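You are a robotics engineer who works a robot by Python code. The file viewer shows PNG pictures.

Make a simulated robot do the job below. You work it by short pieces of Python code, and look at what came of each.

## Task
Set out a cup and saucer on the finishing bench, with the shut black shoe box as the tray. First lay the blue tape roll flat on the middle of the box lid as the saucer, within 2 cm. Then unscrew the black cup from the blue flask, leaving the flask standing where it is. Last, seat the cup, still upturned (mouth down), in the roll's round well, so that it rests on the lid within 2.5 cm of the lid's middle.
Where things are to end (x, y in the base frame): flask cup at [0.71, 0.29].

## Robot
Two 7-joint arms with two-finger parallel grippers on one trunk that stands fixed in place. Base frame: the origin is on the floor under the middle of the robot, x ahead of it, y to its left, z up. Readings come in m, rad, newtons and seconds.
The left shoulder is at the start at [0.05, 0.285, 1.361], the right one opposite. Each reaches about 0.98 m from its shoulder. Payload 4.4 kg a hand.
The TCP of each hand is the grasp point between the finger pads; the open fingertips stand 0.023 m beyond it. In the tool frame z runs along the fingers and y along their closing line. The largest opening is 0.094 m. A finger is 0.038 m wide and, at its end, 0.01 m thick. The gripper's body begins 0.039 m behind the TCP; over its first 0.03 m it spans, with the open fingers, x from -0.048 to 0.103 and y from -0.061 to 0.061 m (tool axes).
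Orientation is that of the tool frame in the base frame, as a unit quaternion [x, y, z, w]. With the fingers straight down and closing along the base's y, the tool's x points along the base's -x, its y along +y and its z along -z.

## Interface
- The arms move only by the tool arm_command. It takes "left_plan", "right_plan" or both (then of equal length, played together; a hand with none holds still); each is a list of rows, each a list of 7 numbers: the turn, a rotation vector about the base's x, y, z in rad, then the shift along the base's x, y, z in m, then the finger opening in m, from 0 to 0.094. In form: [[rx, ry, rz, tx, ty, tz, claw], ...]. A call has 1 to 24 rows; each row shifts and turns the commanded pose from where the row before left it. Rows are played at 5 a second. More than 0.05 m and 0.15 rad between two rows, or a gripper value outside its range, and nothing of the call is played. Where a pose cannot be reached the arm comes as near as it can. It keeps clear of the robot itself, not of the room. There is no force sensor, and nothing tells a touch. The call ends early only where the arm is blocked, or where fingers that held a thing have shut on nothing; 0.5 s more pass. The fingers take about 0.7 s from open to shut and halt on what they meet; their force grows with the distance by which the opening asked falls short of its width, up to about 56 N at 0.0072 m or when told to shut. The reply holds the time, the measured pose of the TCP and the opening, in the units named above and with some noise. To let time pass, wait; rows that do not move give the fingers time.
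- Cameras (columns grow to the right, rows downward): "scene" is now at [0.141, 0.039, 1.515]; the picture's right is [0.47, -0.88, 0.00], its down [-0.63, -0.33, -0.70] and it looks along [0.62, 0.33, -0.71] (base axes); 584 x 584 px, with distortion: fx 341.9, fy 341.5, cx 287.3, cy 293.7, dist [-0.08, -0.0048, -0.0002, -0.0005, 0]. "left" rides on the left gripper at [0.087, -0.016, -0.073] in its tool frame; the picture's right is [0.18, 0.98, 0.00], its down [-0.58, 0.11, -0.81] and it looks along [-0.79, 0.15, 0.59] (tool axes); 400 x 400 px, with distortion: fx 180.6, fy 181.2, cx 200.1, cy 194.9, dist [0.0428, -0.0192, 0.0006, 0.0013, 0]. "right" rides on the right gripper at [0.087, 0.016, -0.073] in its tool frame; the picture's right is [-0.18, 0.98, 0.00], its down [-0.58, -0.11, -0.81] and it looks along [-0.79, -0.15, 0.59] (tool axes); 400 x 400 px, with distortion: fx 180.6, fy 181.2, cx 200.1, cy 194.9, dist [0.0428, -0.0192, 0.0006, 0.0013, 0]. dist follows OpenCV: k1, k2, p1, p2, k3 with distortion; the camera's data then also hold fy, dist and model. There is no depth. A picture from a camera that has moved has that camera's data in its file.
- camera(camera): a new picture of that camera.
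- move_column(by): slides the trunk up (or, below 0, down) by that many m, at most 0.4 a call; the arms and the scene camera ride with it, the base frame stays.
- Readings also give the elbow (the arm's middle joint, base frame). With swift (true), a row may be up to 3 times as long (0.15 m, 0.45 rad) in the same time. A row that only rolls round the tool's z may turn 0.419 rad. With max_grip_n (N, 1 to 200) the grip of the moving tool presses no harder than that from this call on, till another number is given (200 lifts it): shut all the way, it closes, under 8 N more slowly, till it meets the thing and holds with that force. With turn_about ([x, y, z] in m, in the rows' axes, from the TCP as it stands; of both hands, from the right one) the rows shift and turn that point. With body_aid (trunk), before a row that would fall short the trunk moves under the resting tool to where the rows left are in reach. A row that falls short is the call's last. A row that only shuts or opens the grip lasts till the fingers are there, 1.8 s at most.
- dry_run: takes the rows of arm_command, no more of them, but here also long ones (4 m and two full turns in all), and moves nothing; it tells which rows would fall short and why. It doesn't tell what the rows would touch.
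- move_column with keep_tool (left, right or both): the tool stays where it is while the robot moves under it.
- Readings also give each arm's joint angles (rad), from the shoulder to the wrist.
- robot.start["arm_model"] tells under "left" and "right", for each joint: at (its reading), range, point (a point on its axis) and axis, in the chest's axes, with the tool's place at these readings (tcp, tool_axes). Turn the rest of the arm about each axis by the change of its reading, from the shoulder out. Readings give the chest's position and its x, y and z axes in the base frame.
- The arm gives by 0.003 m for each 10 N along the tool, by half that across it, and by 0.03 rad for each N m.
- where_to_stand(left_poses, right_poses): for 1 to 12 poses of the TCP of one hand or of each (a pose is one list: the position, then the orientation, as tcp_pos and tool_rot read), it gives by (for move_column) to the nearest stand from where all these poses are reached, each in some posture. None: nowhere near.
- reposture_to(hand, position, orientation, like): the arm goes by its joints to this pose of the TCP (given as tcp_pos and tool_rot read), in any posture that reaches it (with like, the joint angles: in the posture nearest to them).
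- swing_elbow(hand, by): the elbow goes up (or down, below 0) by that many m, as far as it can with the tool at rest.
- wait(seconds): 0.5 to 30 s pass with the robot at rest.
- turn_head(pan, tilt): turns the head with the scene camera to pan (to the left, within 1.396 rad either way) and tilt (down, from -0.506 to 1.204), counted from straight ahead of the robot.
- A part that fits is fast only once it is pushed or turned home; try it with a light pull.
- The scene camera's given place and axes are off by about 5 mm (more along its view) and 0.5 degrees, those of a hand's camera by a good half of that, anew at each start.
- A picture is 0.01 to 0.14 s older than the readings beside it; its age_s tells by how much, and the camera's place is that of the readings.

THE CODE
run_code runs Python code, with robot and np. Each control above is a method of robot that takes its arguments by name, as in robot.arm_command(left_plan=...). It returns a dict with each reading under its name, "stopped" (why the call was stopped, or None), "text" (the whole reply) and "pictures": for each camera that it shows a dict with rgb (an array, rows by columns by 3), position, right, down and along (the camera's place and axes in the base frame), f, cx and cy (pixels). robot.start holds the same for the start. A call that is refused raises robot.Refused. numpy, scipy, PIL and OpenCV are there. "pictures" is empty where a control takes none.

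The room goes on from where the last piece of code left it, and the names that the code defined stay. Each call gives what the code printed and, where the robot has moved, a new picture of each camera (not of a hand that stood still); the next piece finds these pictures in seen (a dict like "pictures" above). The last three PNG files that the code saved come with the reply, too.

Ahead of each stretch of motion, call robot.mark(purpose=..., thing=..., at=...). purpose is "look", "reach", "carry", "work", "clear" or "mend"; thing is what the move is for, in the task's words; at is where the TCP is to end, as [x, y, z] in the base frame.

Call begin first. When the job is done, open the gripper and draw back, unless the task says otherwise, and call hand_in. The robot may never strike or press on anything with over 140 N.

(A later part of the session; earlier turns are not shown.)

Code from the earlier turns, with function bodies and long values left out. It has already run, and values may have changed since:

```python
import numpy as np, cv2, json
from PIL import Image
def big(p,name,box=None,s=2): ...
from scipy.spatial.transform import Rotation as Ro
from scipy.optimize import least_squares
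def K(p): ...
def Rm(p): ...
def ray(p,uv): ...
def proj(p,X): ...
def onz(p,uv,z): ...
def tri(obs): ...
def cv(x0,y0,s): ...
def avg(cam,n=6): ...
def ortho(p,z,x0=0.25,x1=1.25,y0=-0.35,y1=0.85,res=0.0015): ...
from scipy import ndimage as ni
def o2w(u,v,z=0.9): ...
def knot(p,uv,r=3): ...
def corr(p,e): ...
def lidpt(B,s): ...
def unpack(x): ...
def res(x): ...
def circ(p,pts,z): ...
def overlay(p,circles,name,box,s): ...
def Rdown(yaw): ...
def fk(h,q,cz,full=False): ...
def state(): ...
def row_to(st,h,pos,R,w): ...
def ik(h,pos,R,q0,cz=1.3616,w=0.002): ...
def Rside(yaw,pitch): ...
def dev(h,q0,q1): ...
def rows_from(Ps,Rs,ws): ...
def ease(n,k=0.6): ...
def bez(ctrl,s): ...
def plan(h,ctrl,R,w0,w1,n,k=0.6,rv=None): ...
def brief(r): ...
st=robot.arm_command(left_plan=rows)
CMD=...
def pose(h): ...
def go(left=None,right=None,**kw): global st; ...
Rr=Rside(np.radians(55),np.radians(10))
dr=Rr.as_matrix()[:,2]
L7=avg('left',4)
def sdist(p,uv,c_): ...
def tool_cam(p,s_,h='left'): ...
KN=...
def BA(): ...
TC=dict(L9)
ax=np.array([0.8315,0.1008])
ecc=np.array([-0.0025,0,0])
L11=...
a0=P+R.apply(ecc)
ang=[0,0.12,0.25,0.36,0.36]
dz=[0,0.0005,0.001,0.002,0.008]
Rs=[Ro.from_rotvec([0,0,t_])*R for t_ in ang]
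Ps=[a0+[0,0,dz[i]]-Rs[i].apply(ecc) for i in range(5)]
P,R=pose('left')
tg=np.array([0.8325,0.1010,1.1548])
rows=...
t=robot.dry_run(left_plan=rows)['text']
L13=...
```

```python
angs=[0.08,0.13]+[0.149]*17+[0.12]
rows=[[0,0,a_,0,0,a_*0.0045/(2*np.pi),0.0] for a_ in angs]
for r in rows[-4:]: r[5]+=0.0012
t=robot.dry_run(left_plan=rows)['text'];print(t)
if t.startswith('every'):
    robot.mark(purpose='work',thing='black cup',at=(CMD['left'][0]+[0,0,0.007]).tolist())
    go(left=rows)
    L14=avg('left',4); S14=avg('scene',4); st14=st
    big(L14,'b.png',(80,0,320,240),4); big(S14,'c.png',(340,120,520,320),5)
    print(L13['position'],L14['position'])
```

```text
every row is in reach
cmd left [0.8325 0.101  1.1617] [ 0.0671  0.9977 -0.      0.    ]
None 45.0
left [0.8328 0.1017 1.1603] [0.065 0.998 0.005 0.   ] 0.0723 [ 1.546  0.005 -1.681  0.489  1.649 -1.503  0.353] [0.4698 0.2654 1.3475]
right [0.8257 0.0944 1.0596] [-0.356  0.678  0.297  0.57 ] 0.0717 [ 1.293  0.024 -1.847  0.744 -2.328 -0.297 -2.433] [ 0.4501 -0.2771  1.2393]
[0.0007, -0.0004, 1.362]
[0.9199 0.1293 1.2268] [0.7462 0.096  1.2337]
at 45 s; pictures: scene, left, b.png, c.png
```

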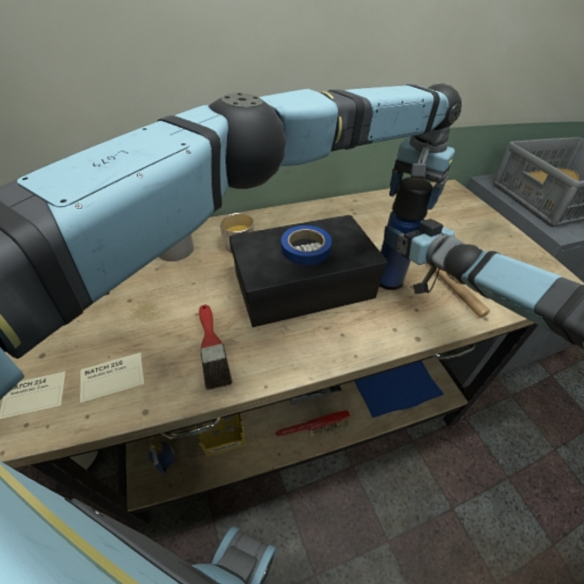

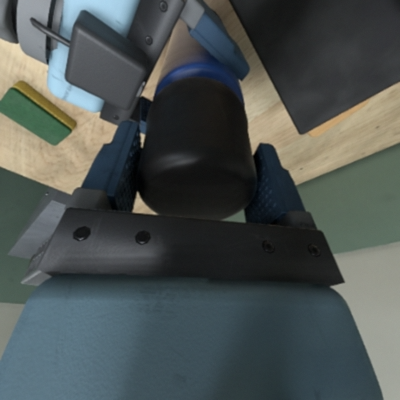

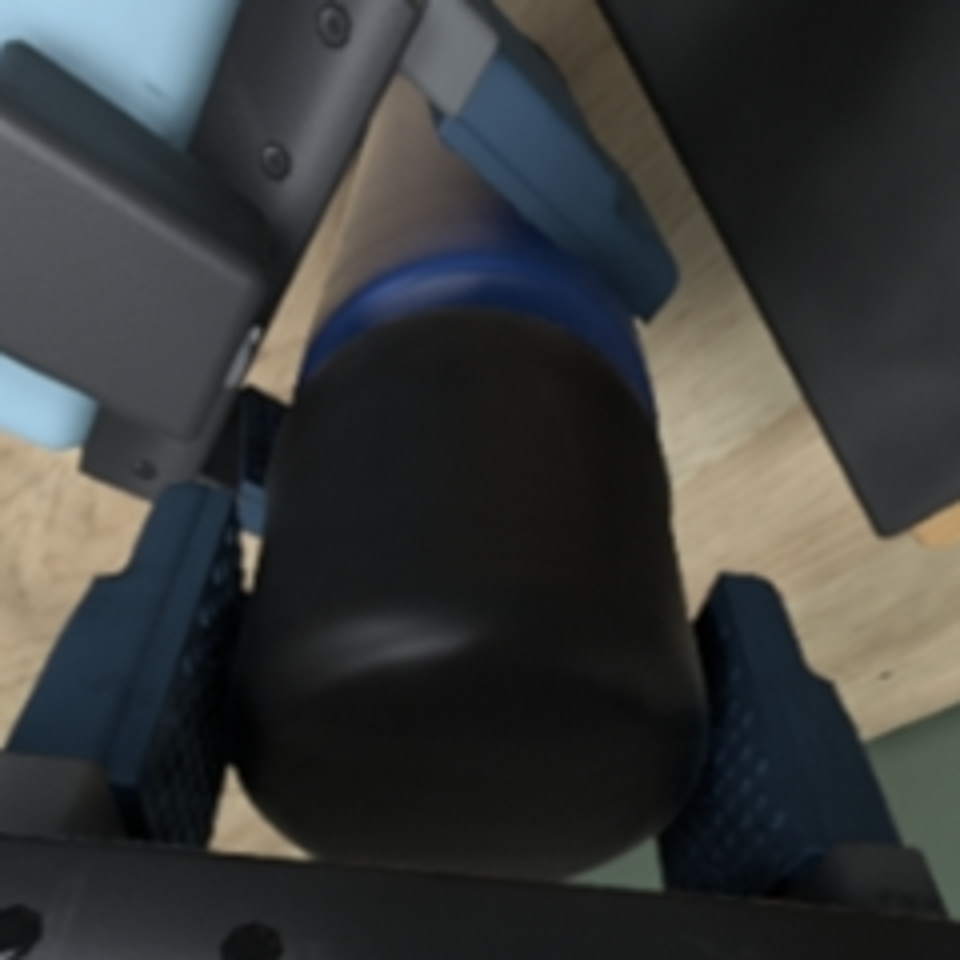

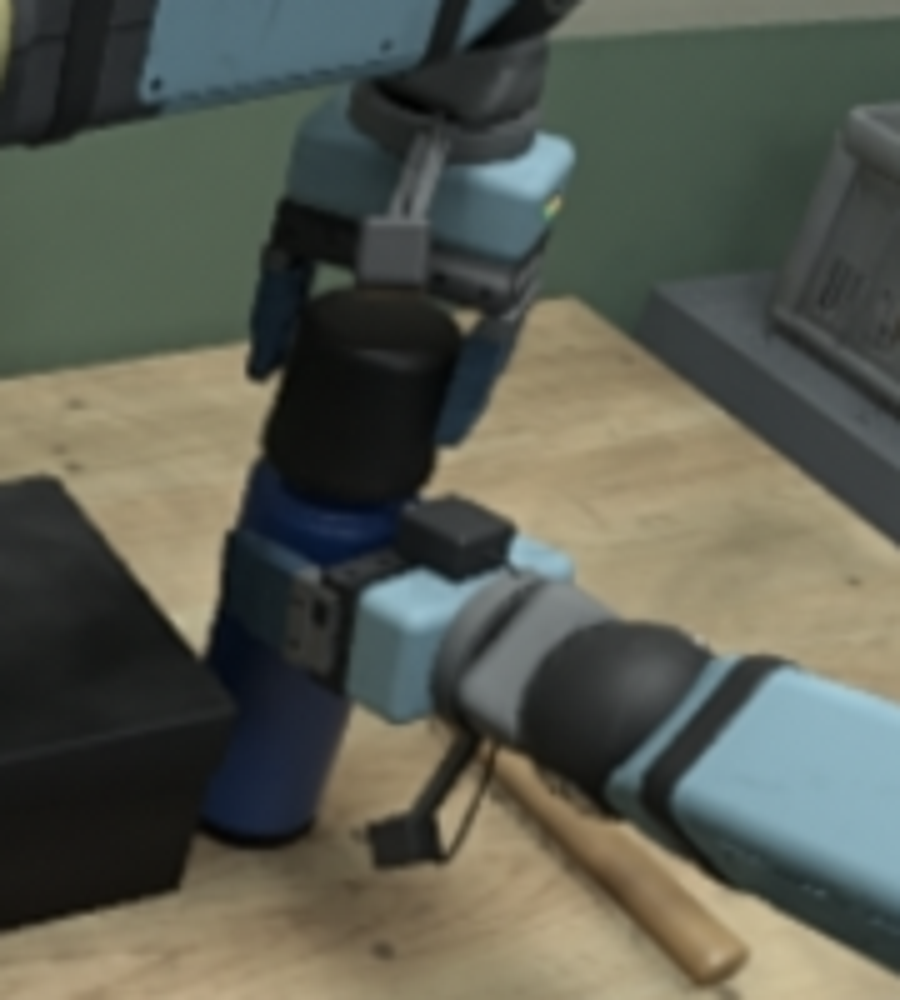

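```python
P,R=pose('left'); top=np.r_[P[:2],1.23]
robot.mark(purpose='carry',thing='black cup',at=top.tolist())
go(left=[[0,0,0,0,0,0.005,0.0],[0,0,0,0,0,0.007,0.0]])
if CMD['left'][0][2]-st['left_tcp_pos'][2]<0.003 and st['right_tcp_pos'][2]<1.0625:
    go(left=plan('left',[top],R,0,0,5))
L15=avg('left',6); S15=avg('scene',6); st15=st
big(L15,'b.png',(80,0,320,240),4); big(S15,'c.png',(340,100,520,300),5)
```

```text
cmd left [0.8325 0.101  1.1737] [ 0.0671  0.9977 -0.      0.    ]
None 46.1
left [0.8329 0.1003 1.1718] [ 0.066  0.998 -0.002  0.002] 0.0766 [ 1.56   0.012 -1.667  0.501  1.649 -1.51   0.354] [0.4707 0.271  1.3533]
right [0.8256 0.0949 1.0595] [-0.358  0.678  0.297  0.569] 0.0717 [ 1.293  0.023 -1.848  0.744 -2.33  -0.295 -2.431] [ 0.4518 -0.2736  1.241 ]
[0.0007, -0.0004, 1.362]
cmd left [0.8325 0.101  1.23  ] [ 0.0671  0.9977 -0.      0.    ]
None 47.4
left [0.8335 0.1017 1.2283] [ 0.066  0.998 -0.001 -0.002] 0.0725 [ 1.621  0.009 -1.627  0.489  1.646 -1.592  0.347] [0.4676 0.2687 1.3812]
right [0.8266 0.0954 1.059 ] [-0.357  0.678  0.297  0.57 ] 0.0717 [ 1.293  0.023 -1.847  0.742 -2.33  -0.295 -2.433] [ 0.4562 -0.277   1.2415]
[0.0007, -0.0005, 1.362]
at 47 s; pictures: scene, left, b.png, c.png
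```

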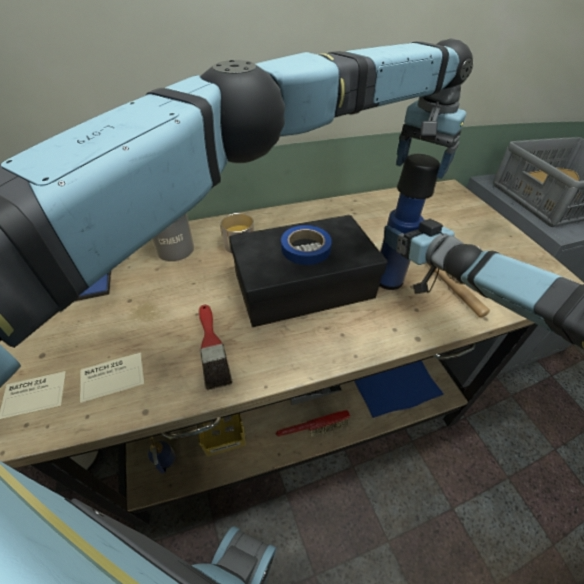

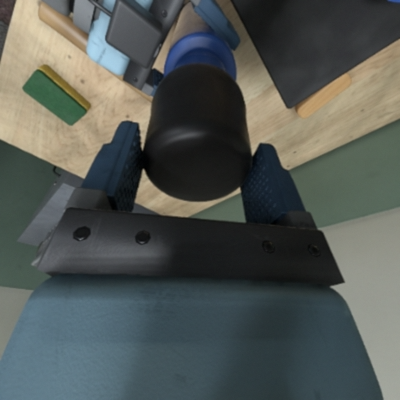

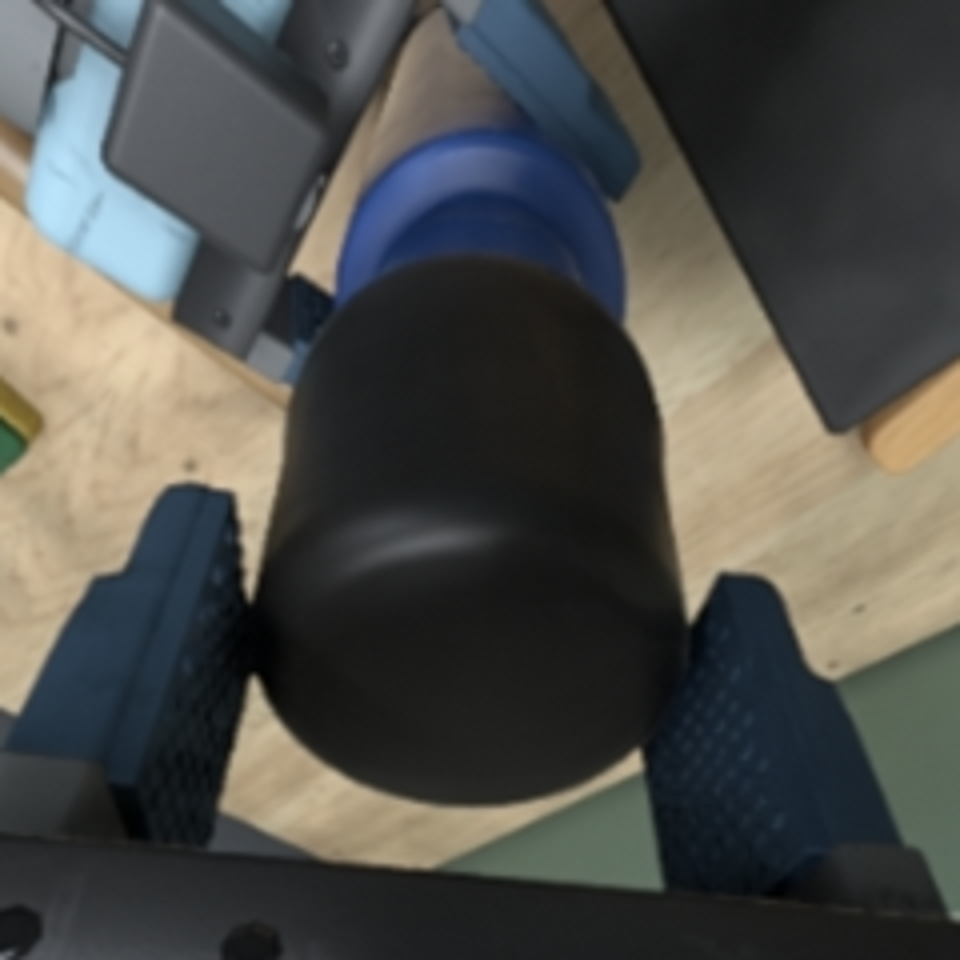

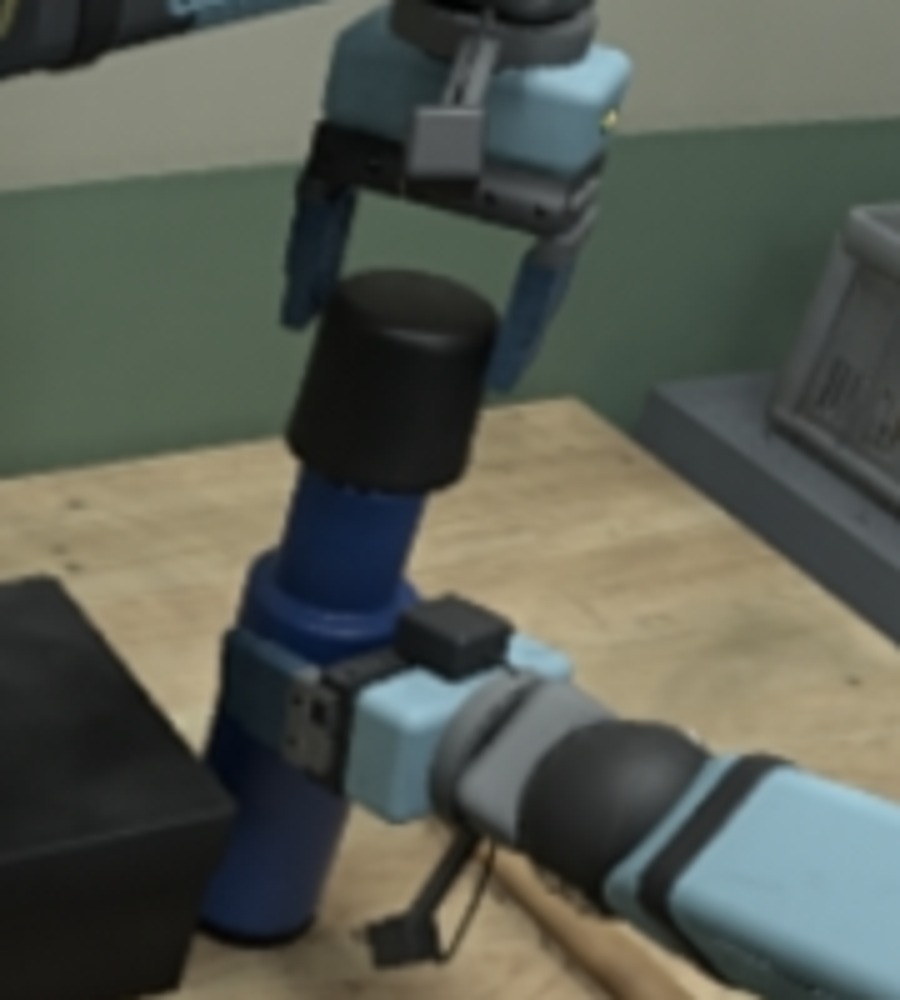

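```python
f2,(E,zt,B,kp,lp,D),pics=BA(); print(E,zt,B,np.abs(f2.fun).max())
TCc=corr(TC,E['left'])
from scipy.spatial import ConvexHull
tt=np.linspace(0,2*np.pi,120,endpoint=False)
def cup_pts(m,axv,sh):
    Rm_,Rt,H,fl=sh; axv=np.array(axv,float);axv/=np.linalg.norm(axv)
    e1=np.cross(axv,[0,1,0]);e1/=np.linalg.norm(e1);e2=np.cross(axv,e1)
    prof=[(0,Rm_)]+[(H-fl+fl*np.sin(u),Rt-fl+fl*np.cos(u)) for u in np.linspace(0,np.pi/2,6)]
    return np.concatenate([np.array(m)+h*axv+r*(np.outer(np.cos(tt),e1)+np.outer(np.sin(tt),e2)) for h,r in prof])
def hulld(p,X,uv):
    eq=ConvexHull(proj(p,X)).equations; return (np.array(uv)@eq[:,:2].T+eq[:,2]).max(1)
def edges(p,X,n=70,w=3.0,thr=6):
    q=proj(p,X);h=ConvexHull(q);V=q[h.vertices];V=np.r_[V,V[:1]];L=np.r_[0,np.cumsum(np.linalg.norm(np.diff(V,axis=0),axis=1))]
    out=[];s=np.arange(-w,w+.01,.25)
    for l in np.linspace(0,L[-1],n,endpoint=False):
        g=lambda l:np.array([np.interp(l%L[-1],L,V[:,0]),np.interp(l%L[-1],L,V[:,1])])
        c0=g(l);t_=g(l+1)-g(l-1);nn=np.array([t_[1],-t_[0]])/np.linalg.norm(t_)
        P_=c0+np.outer(s,nn); pr=np.mean([ni.map_coordinates(p['rgb'][...,k],[P_[:,1],P_[:,0]],order=3) for k in range(3)],0)
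        gr=np.gradient(pr,s);i=gr.argmax()
        if 0<i<len(s)-1 and gr[i]>thr: out.append(P_[i])
    return np.array(out)
def show(p,X,ed,name,box,s):
    im=Image.fromarray((255*(p['rgb'].clip(0,255)/255)**0.7).astype(np.uint8)).crop(box); im=np.array(im.resize((im.width*s,im.height*s),Image.BICUBIC))
    q=proj(p,X);V=(q[ConvexHull(q).vertices]-box[:2]+.5)*s-.5
    cv2.polylines(im,[V.round().astype(np.int32)],True,(255,0,0),1)
    for e in ed: e=(e-box[:2]+.5)*s-.5; cv2.circle(im,(int(e[0]),int(e[1])),2,(0,255,0),-1)
    Image.fromarray(im).save(name)
def wi(p,img): q=dict(p);q['rgb']=img['rgb'];return q
sh=np.array([0.037,0.034,0.068,0.008])
views={'L7':(corr(L7,E['left']),[0.8325,0.101,1.097],[0,0,1]),'L13':(wi(TCc,L13),[0,0.001,0.053],[0,0,-1]),'L14':(wi(TCc,L14),[0,0.001,0.053],[0,0,-1]),'L15':(wi(TCc,L15),[0,0.001,0.069],[0,0,-1])}
ks=list(views); x=np.r_[sh[1:],np.concatenate([np.r_[views[k][1],0,0] for k in ks])]
def XX(x,i): 
    v=x[3+5*i:8+5*i]; return cup_pts(v[:3],[v[3],v[4],views[ks[i]][2][2]],np.r_[0.037,x[:3]])
for it in range(2):
    ED=[edges(views[k][0],XX(x,i),w=4-1.5*it) for i,k in enumerate(ks)]
    ff=least_squares(lambda x:np.r_[np.concatenate([hulld(views[k][0],XX(x,i),ED[i])/0.3 for i,k in enumerate(ks)]),x[6:8]/0.003,x[12]/.01,x[17]/.01,x[22]/.02],x,x_scale=0.001,diff_step=None,loss='cauchy',max_nfev=30); x=ff.x
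print(x[:3],x[3:].reshape(-1,5),np.median(np.abs(ff.fun)))
show(views['L15'][0],XX(x,3),ED[3],'a.png',(110,40,290,230),5); show(views['L14'][0],XX(x,2),ED[2],'b.png',(110,40,290,230),5)
Rl=Ro.from_quat(st['left_tool_rot']); Xw=Rl.apply(XX(x,3))+st['left_tcp_pos']
show(corr(S15,E['scene']),Xw,[],'c.png',(380,135,460,235),9)
```

```text
{'scene': array([-0.0054,  0.003 , -0.0006,  0.0033,  0.0009,  0.0108]), 'left': array([-0.0016,  0.0023,  0.0009,  0.0026,  0.0025,  0.0029]), 'right': array([-0.0007,  0.0025, -0.0009,  0.0007, -0.001 , -0.0035])} 0.8997279806606443 [ 0.7157  0.2897  1.0189  0.3171  0.1959 -0.7824] 2.1792827960442605
[0.0341 0.0637 0.0082] [[ 0.8325  0.1022  1.1029  0.      0.0021]
 [ 0.0006  0.0009  0.0485 -0.0264 -0.004 ]
 [ 0.0013  0.0007  0.0486 -0.0482  0.0037]
 [ 0.0021  0.0013  0.0659 -0.0117 -0.0083]] 0.513694508430073
at 47 s; pictures: a.png, b.png, c.png
```

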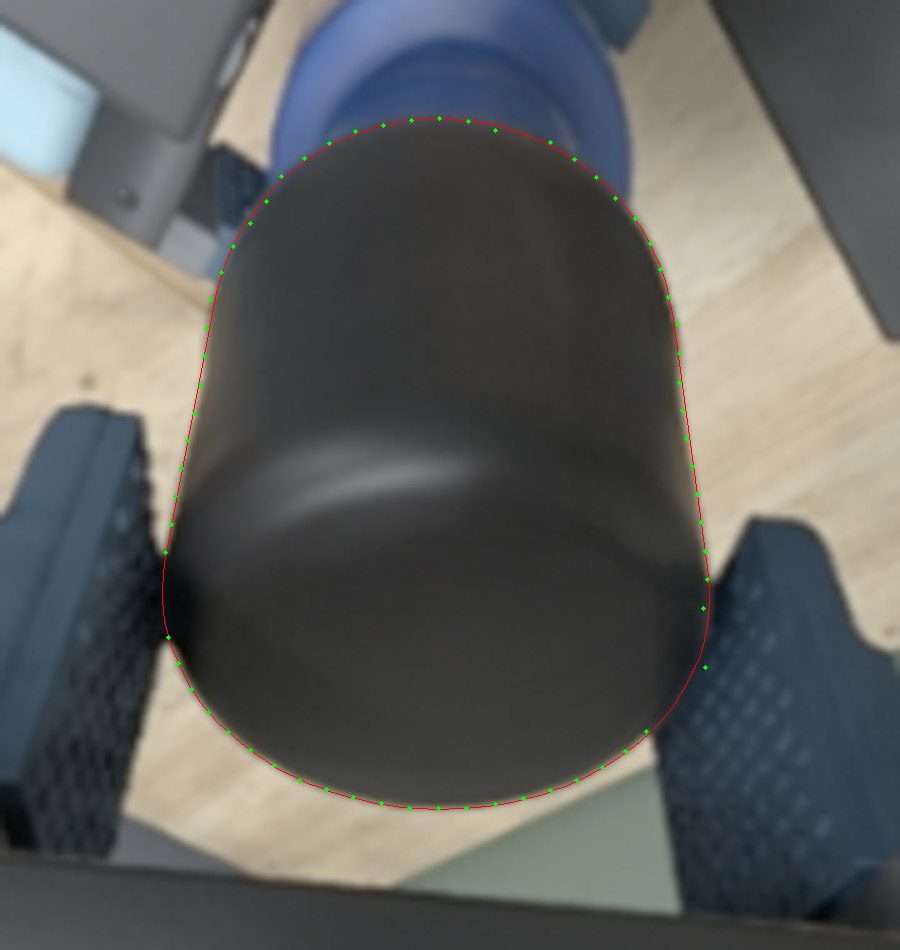

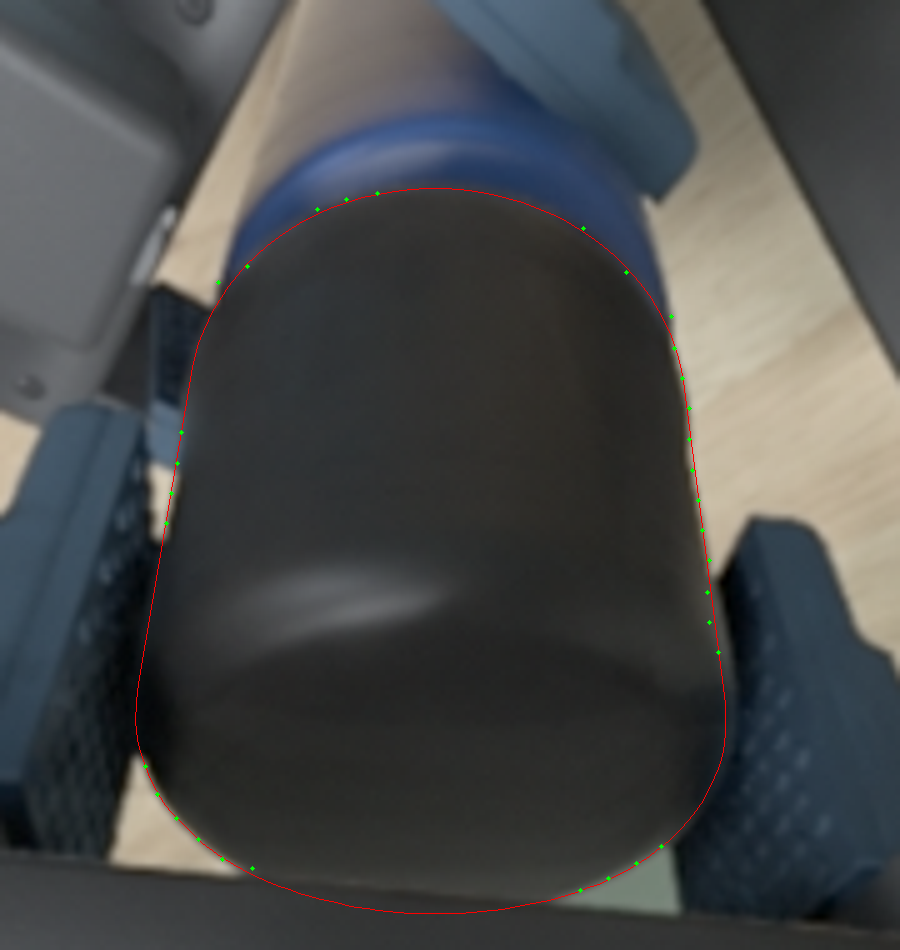

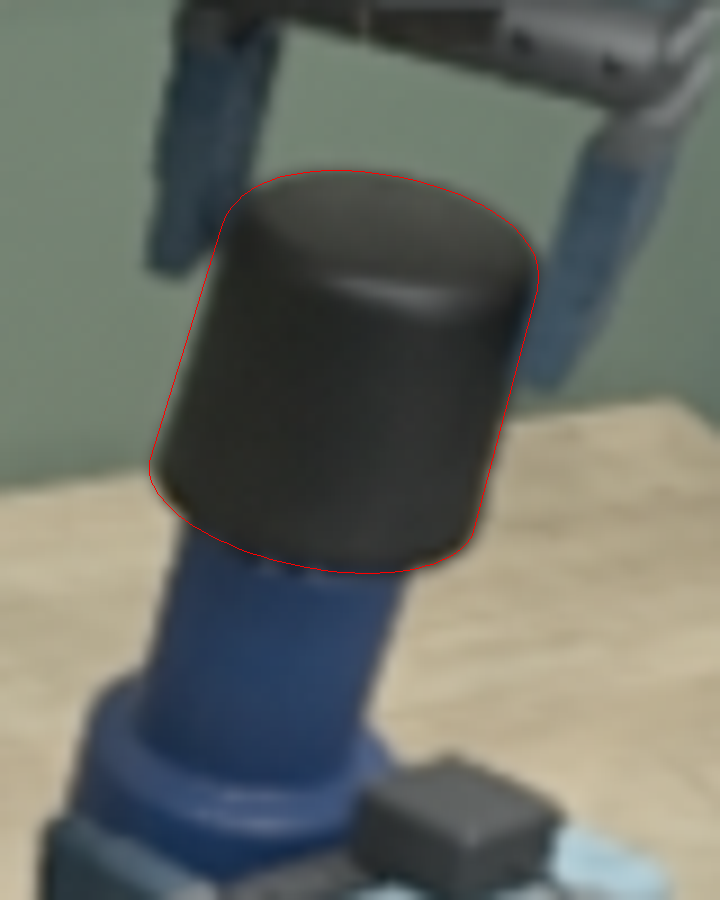

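```python
cupx=x.copy()
P,R=pose('left'); Rc=Rdown(np.radians(-64)); WC=np.array([0.7150,0.2892])
mouthT=np.array([0.0015,0.001,0.066])
over=np.r_[WC,1.044+0.016]-Rc.apply(mouthT)
n=20; s=ease(n,0.65)
Ps=bez([P,P+[0,0,0.05],P+[0,0,0.085],over+[0,0,0.19],over+[0,0,0.09],over],s)
rv=(Rc*R.inv()).as_rotvec(); sr=np.r_[0,0,0,ease(n-3,0.8)]
rowsL=rows_from(Ps,[Ro.from_rotvec(rv*u)*R for u in sr],np.zeros(n+1))
print(Ps)
back=CMD['right'][0]-0.13*dr
rowsR=[[0,0,0,0,0,0,0.0]]*7+[[0,0,0,0,0,0,0.094]]*4+plan('right',[back],Rr,0.094,0.094,9)
print(robot.dry_run(left_plan=rowsL,right_plan=rowsR)['text'])
```

```text
[[0.8325 0.101  1.23  ]
 [0.8325 0.101  1.2365]
 [0.8323 0.1013 1.2442]
 [0.8314 0.1027 1.2539]
 [0.8287 0.1071 1.2655]
 [0.8225 0.1168 1.2769]
 [0.8129 0.132  1.2852]
 [0.8006 0.1515 1.2895]
 [0.7866 0.1737 1.2895]
 [0.7715 0.1975 1.2849]
 [0.7565 0.2213 1.2754]
 [0.7428 0.2431 1.2608]
 [0.7315 0.2609 1.2417]
 [0.7235 0.2735 1.22  ]
 [0.7188 0.2811 1.1983]
 [0.7164 0.2849 1.1789]
 [0.7153 0.2865 1.1628]
 [0.7149 0.2872 1.15  ]
 [0.7148 0.2874 1.1402]
 [0.7148 0.2874 1.1325]
 [0.7148 0.2874 1.126 ]]
every row is in reach
at 47 s; pictures: scene
```

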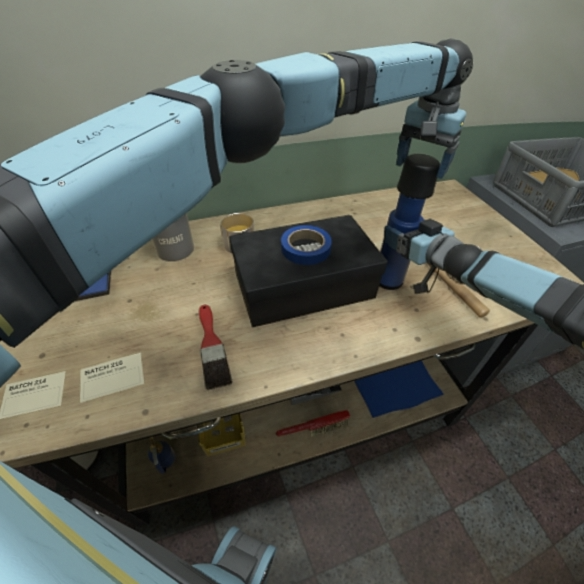

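```python
n=18; s=ease(n,0.6)
Ps=bez([P,P+[0,0,0.04],P+[0,0,0.05],over+[0,0,0.15],over+[0,0,0.07],over],s); sr=np.r_[0,0,0,ease(n-3,0.8)]
rowsL=rows_from(Ps,[Ro.from_rotvec(rv*u)*R for u in sr],np.zeros(n+1)); print(Ps[:10])
rowsR=[[0,0,0,0,0,0,0.0]]*6+[[0,0,0,0,0,0,0.094]]*4+plan('right',[back],Rr,0.094,0.094,8)
robot.mark(purpose='carry',thing='black cup',at=(over-[0,0,0.04]).tolist())
go(left=rowsL,right=rowsR)
L16=avg('left',8); S16=avg('scene',8); R16=avg('right',4); st16=st
big(L16,'a.png',(80,0,320,240),4); big(S16,'b.png',(250,150,450,300),5)
```

```text
[[0.8325 0.101  1.23  ]
 [0.8324 0.1011 1.2374]
 [0.8317 0.1022 1.2459]
 [0.8286 0.1072 1.2551]
 [0.8219 0.1178 1.2616]
 [0.8125 0.1327 1.2649]
 [0.801  0.1509 1.2653]
 [0.7878 0.1718 1.263 ]
 [0.7736 0.1943 1.2577]
 [0.7591 0.2172 1.2491]]
cmd left [0.7148 0.2874 1.126 ] [ 0.5299  0.848  -0.     -0.    ]
cmd right [ 0.7531 -0.0096  1.0823] [-0.3537  0.6795  0.2968  0.5702]
None 51.5
left [0.7151 0.2877 1.1247] [ 0.53   0.848 -0.001 -0.001] 0.0725 [ 1.546  0.646 -1.71   1.332  1.592 -1.417 -0.431] [0.3963 0.5211 1.3476]
right [ 0.7528 -0.0098  1.0815] [-0.356  0.678  0.297  0.57 ] 0.0936 [ 1.196  0.417 -1.588  1.302 -2.34  -0.084 -2.677] [ 0.414  -0.4371  1.2149]
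[0.0003, -0.0002, 1.3592]
at 51 s; pictures: scene, right, left, a.png, b.png
```

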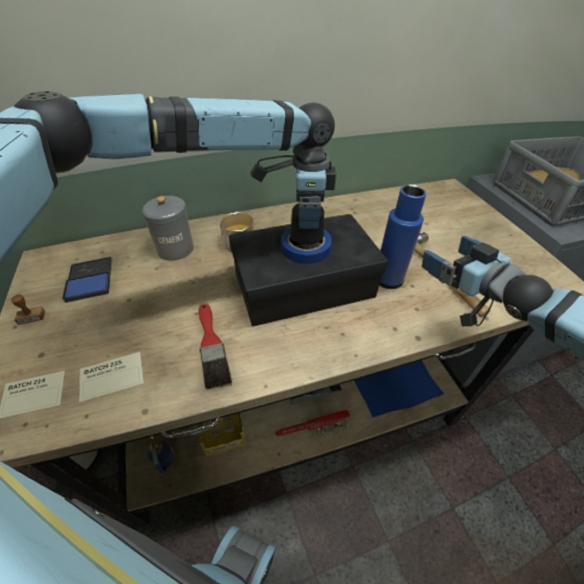

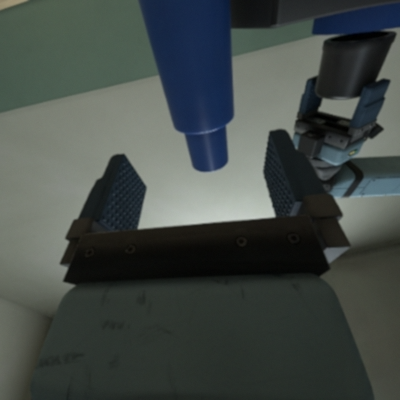

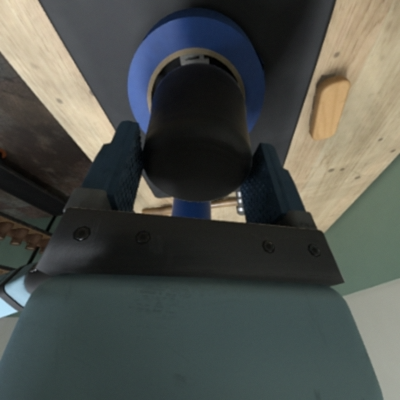

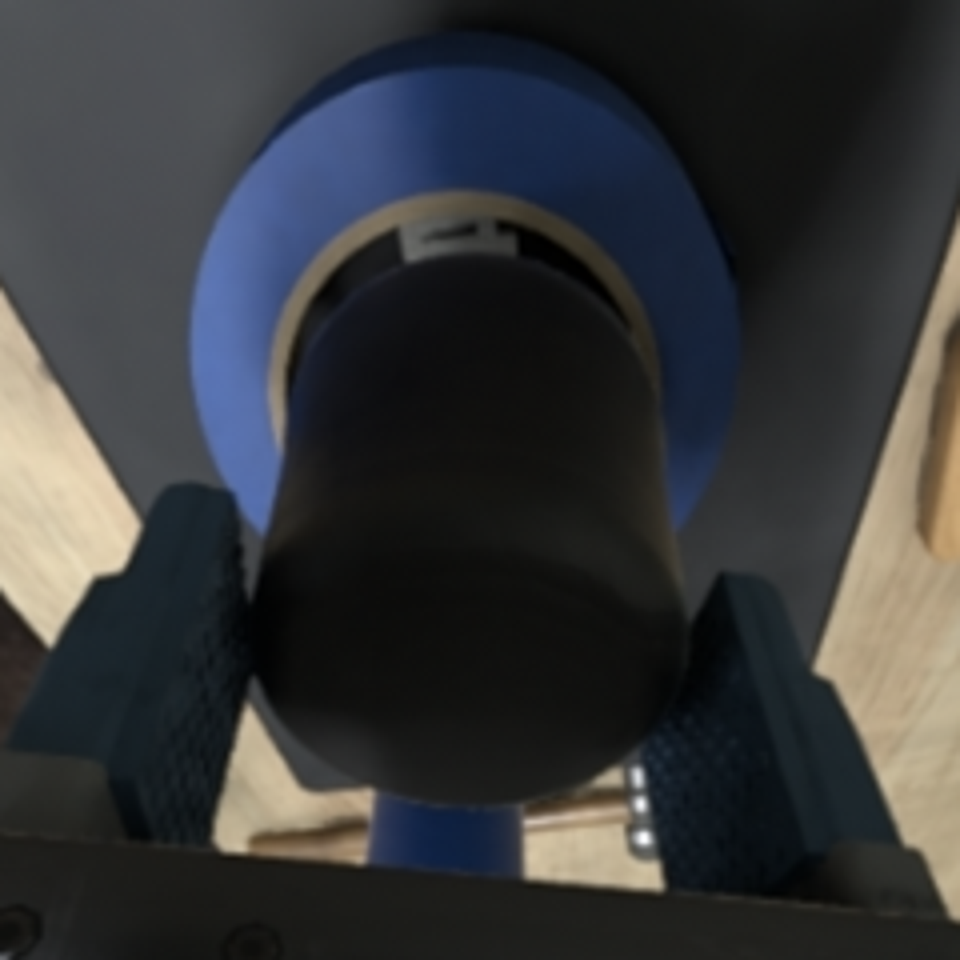

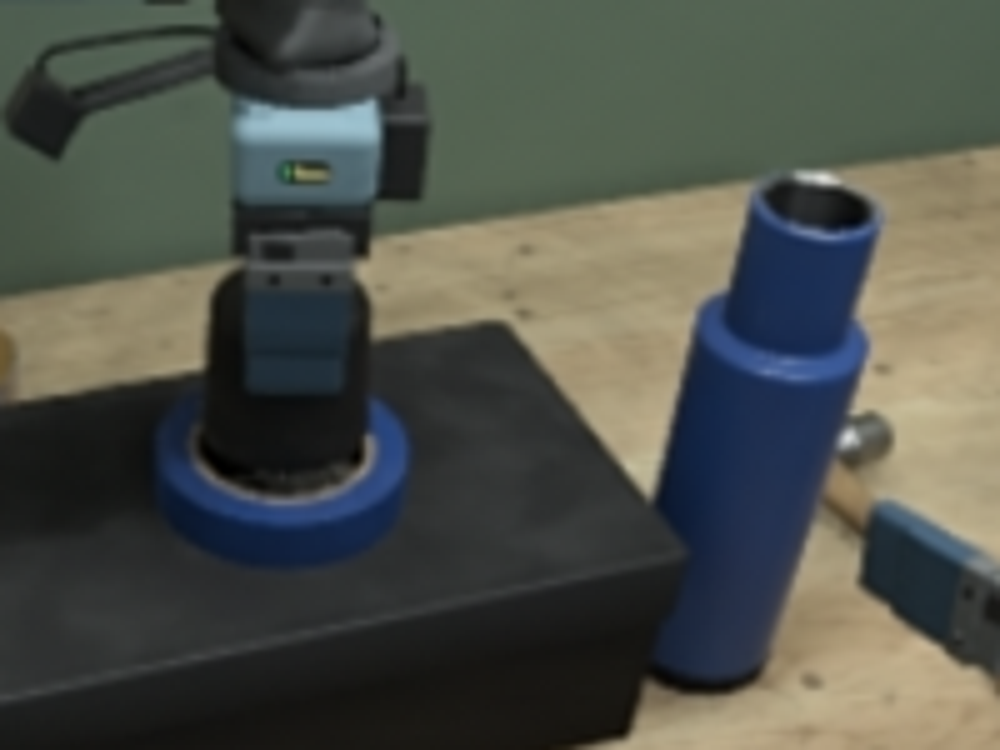

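```python
def ring_edges(p,c_,r,fn,n=72,w=2.5,thr=4,e1=(1,0,0),e2=(0,1,0)):
    out=[];s=np.arange(-w,w+.01,.1); img=fn(p['rgb'])
    for t_ in np.linspace(0,2*np.pi,n,endpoint=False):
        u=np.cos(t_)*np.array(e1)+np.sin(t_)*np.array(e2); v=-np.sin(t_)*np.array(e1)+np.cos(t_)*np.array(e2)
        q=proj(p,[c_+r*u,c_+r*u+1e-3*v,c_+(r+1e-3)*u]); t2=q[1]-q[0]; nn=np.array([t2[1],-t2[0]])/np.linalg.norm(t2); nn*=np.sign(nn@(q[2]-q[0]))
        P_=q[0]+np.outer(s,nn); gr=np.gradient(ni.map_coordinates(img,[P_[:,1],P_[:,0]],order=3),s); i=gr.argmax()
        if 0<i<len(s)-1 and gr[i]>thr: out.append(P_[i])
    return np.array(out)
blue=lambda im:im[...,2]-im[...,0]
T16=wi(TCc,L16)
def rcirc(p,pts,z):
    W=np.array([onz(p,q,z)[:2] for q in pts])
    f=least_squares(lambda x:(np.linalg.norm(W-x[:2],axis=1)-x[2])/3e-4,circ(p,pts,z)[0],loss='cauchy',x_scale=1e-3); return f.x,len(pts),(np.median(np.abs(f.fun))*3e-4).round(4)
c0=np.array([0.001,0,0.081])
eo=ring_edges(T16,c0,0.0565,lambda im:-blue(im),w=3);ec=ring_edges(T16,c0,0.0412,blue,thr=12,w=3)
for z in (0.078,0.080,0.082): print(z,rcirc(T16,eo,z),rcirc(T16,ec,z))
S16C=corr(S16,E['scene']); S15C=corr(S15,E['scene']);R16C=corr(R16,E['right'])
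for p in (S15C,S16C):
    e_=ring_edges(p,np.r_[WC,1.044],0.0412,blue,thr=12,w=1.5); print('scene',rcirc(p,e_,1.044))
Rl=Ro.from_quat(st['left_tool_rot']); Xw=Rl.apply(XX(cupx,3))+st['left_tcp_pos']
print('mouth',Rl.apply(cupx[18:21])+st['left_tcp_pos'])
def lat(p,X,w=2,thr=5):
    ed=edges(p,X,w=w,thr=thr); d=X.mean(0)-p['position']; u=np.cross([0,0,1],d);u/=np.linalg.norm(u)
    f=least_squares(lambda x:(hulld(p,X+x[0]*u+[0,0,x[1]],ed)-x[2]*1000)/0.2,[0.,0.,0.],x_scale=1e-3,loss='cauchy'); return u,f.x,ed
for p,nm,bx,s_ in ((S16C,'b.png',(272,190,342,270),12),(R16C,'c.png',(295,0,400,110),9)):
    u,dx,ed=lat(p,Xw); print(u,dx); show(p,Xw,ed,nm,bx,s_)
    im=np.array(Image.open(nm))
    for z,r in ((1.044,0.0565),(1.044,0.0382),(1.02,0.0565)):
        for q in (proj(p,np.c_[WC[0]+r*np.cos(tt),WC[1]+r*np.sin(tt),np.full(120,z)])-bx[:2]+.5)*s_-.5: cv2.circle(im,(int(q[0]),int(q[1])),1,(255,255,0),-1)
    Image.fromarray(im).save(nm)
show(T16,XX(cupx,3),np.r_[eo,ec],'a.png',(110,0,290,210),5)
```

```text
0.078 (array([ 0.0027, -0.0007,  0.0557]), 46, np.float64(0.0001)) (array([ 0.0026, -0.0008,  0.0409]), 36, np.float64(0.0))
0.08 (array([ 0.0016, -0.0006,  0.0565]), 46, np.float64(0.0001)) (array([ 0.0015, -0.0006,  0.0415]), 36, np.float64(0.0))
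0.082 (array([ 0.0005, -0.0004,  0.0572]), 46, np.float64(0.0001)) (array([ 0.0004, -0.0004,  0.042 ]), 36, np.float64(0.0))
scene (array([0.7143, 0.2888, 0.0418]), 72, np.float64(0.0003))
scene (array([0.7139, 0.2888, 0.0418]), 45, np.float64(0.0001))
mouth [0.7152 0.2901 1.0588]
[-0.4039  0.9148  0.    ] [-0.001  -0.0024 -0.0001]
[-0.9974  0.0716  0.    ] [-0.0016 -0.0015  0.    ]
at 51 s; pictures: b.png, c.png, a.png
```

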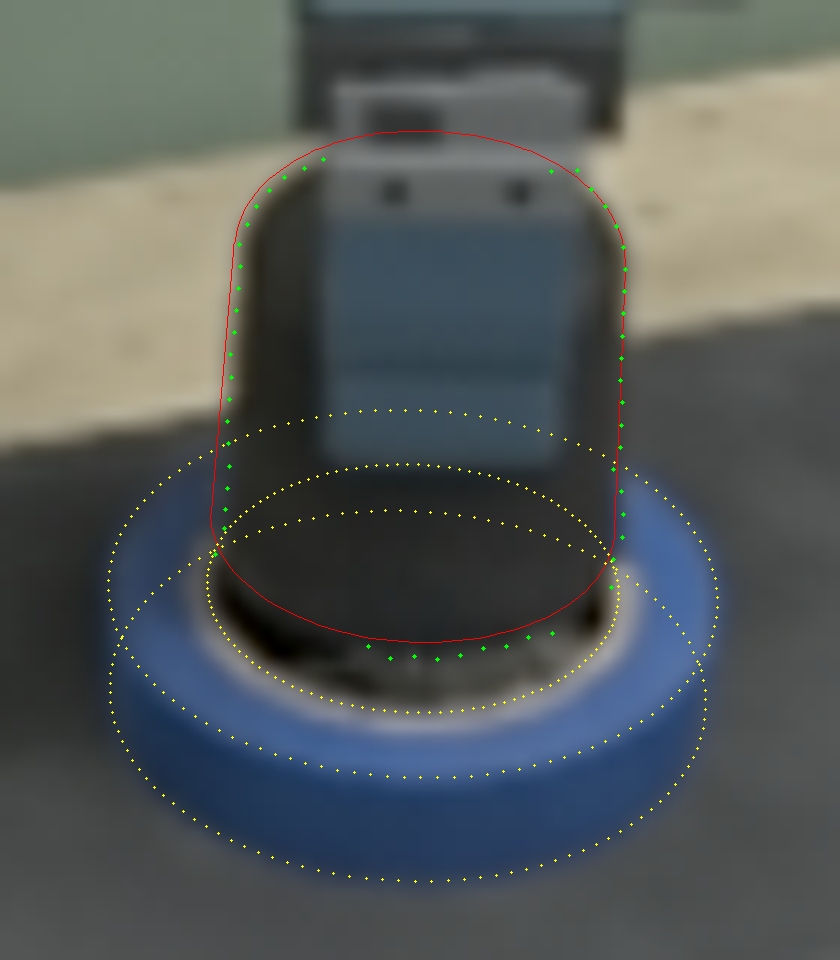

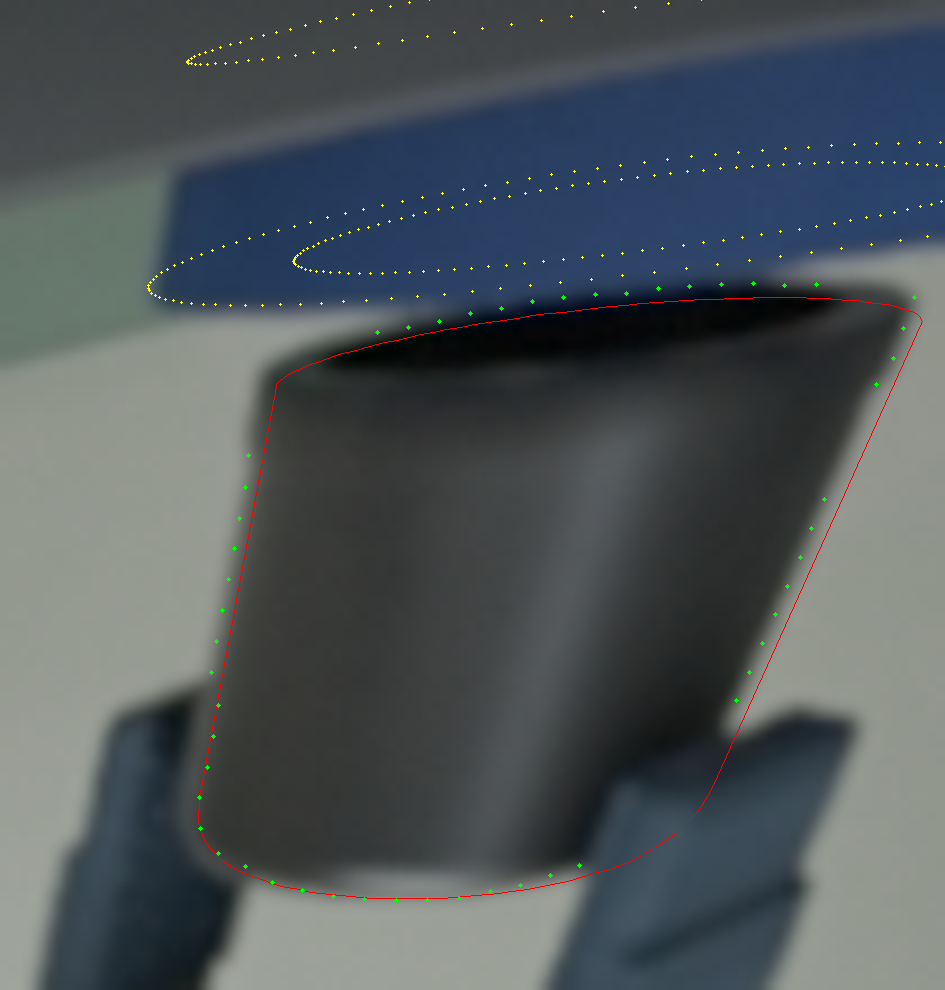

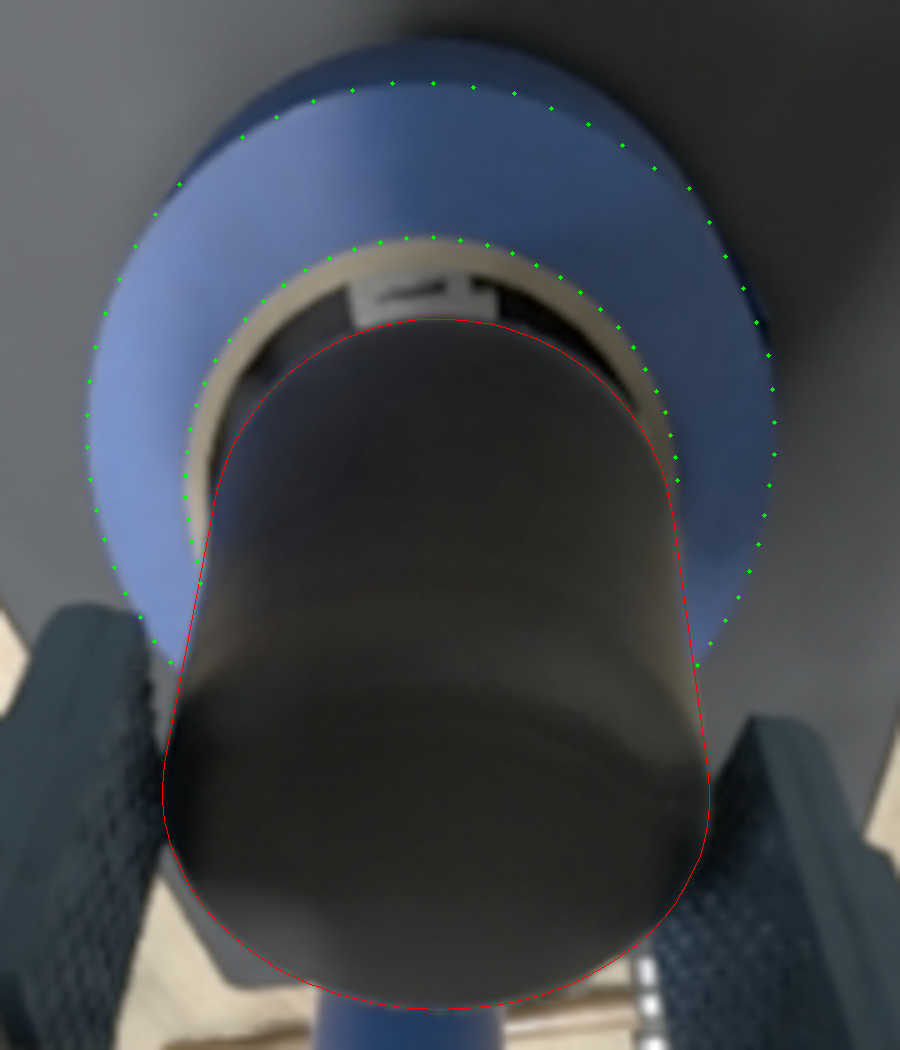

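```python
robot.mark(purpose='carry',thing='black cup',at=[0.713,0.287,1.087])
go(left=[[0,0,0,-0.0014,-0.0003,-0.005,0.0],[0,0,0,-0.0005,-0.0001,-0.0045,0.0]])
L17=avg('left',8); S17=avg('scene',8); R17=avg('right',4); st17=st
T17=wi(TCc,L17); c0=np.array([0.001,0.001,0.071])
eo=ring_edges(T17,c0,0.0565,lambda im:-blue(im),w=3);ec=ring_edges(T17,c0,0.0412,blue,thr=12,w=3)
for z in (0.069,0.071,0.073): print(z,rcirc(T17,eo,z),rcirc(T17,ec,z))
Rl=Ro.from_quat(st['left_tool_rot']); Xw=Rl.apply(XX(cupx,3))+st['left_tcp_pos']; m=Rl.apply(cupx[18:21])+st['left_tcp_pos']
p=corr(S17,E['scene']); u,dx,ed=lat(p,Xw); rc=rcirc(p,ring_edges(p,np.r_[WC,1.044],0.0412,blue,thr=12,w=1.5),1.044)
print('scene lateral cup-roll',m@u+dx[0]-rc[0][:2]@u[:2])
show(T17,XX(cupx,3),[],'a.png',(110,0,290,210),5); big(S17,'b.png',(272,190,342,270),12); big(R17,'c.png',(295,0,400,110),9)
```

```text
cmd left [0.7129 0.287  1.1165] [ 0.5299  0.848  -0.     -0.    ]
None 52.1
left [0.7139 0.2876 1.114 ] [ 0.529  0.849 -0.001  0.   ] 0.0725 [ 1.532  0.648 -1.71   1.335  1.583 -1.405 -0.428] [0.3985 0.5233 1.3432]
right [ 0.753  -0.0097  1.0815] [-0.356  0.678  0.297  0.57 ] 0.0936 [ 1.196  0.417 -1.588  1.302 -2.34  -0.086 -2.676] [ 0.414  -0.4371  1.2149]
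[0.0003, -0.0002, 1.3592]
0.069 (array([0.0013, 0.0007, 0.0561]), 45, np.float64(0.0001)) (array([0.0012, 0.0006, 0.0412]), 32, np.float64(0.0))
0.071 (array([0.0002, 0.0008, 0.0569]), 45, np.float64(0.0001)) (array([0.    , 0.0008, 0.0418]), 32, np.float64(0.0))
0.073 (array([-0.001 ,  0.001 ,  0.0577]), 45, np.float64(0.0001)) (array([-0.0011,  0.001 ,  0.0424]), 32, np.float64(0.0))
scene lateral cup-roll 0.0003511845105453118
at 52 s; pictures: scene, left, a.png, b.png, c.png
```

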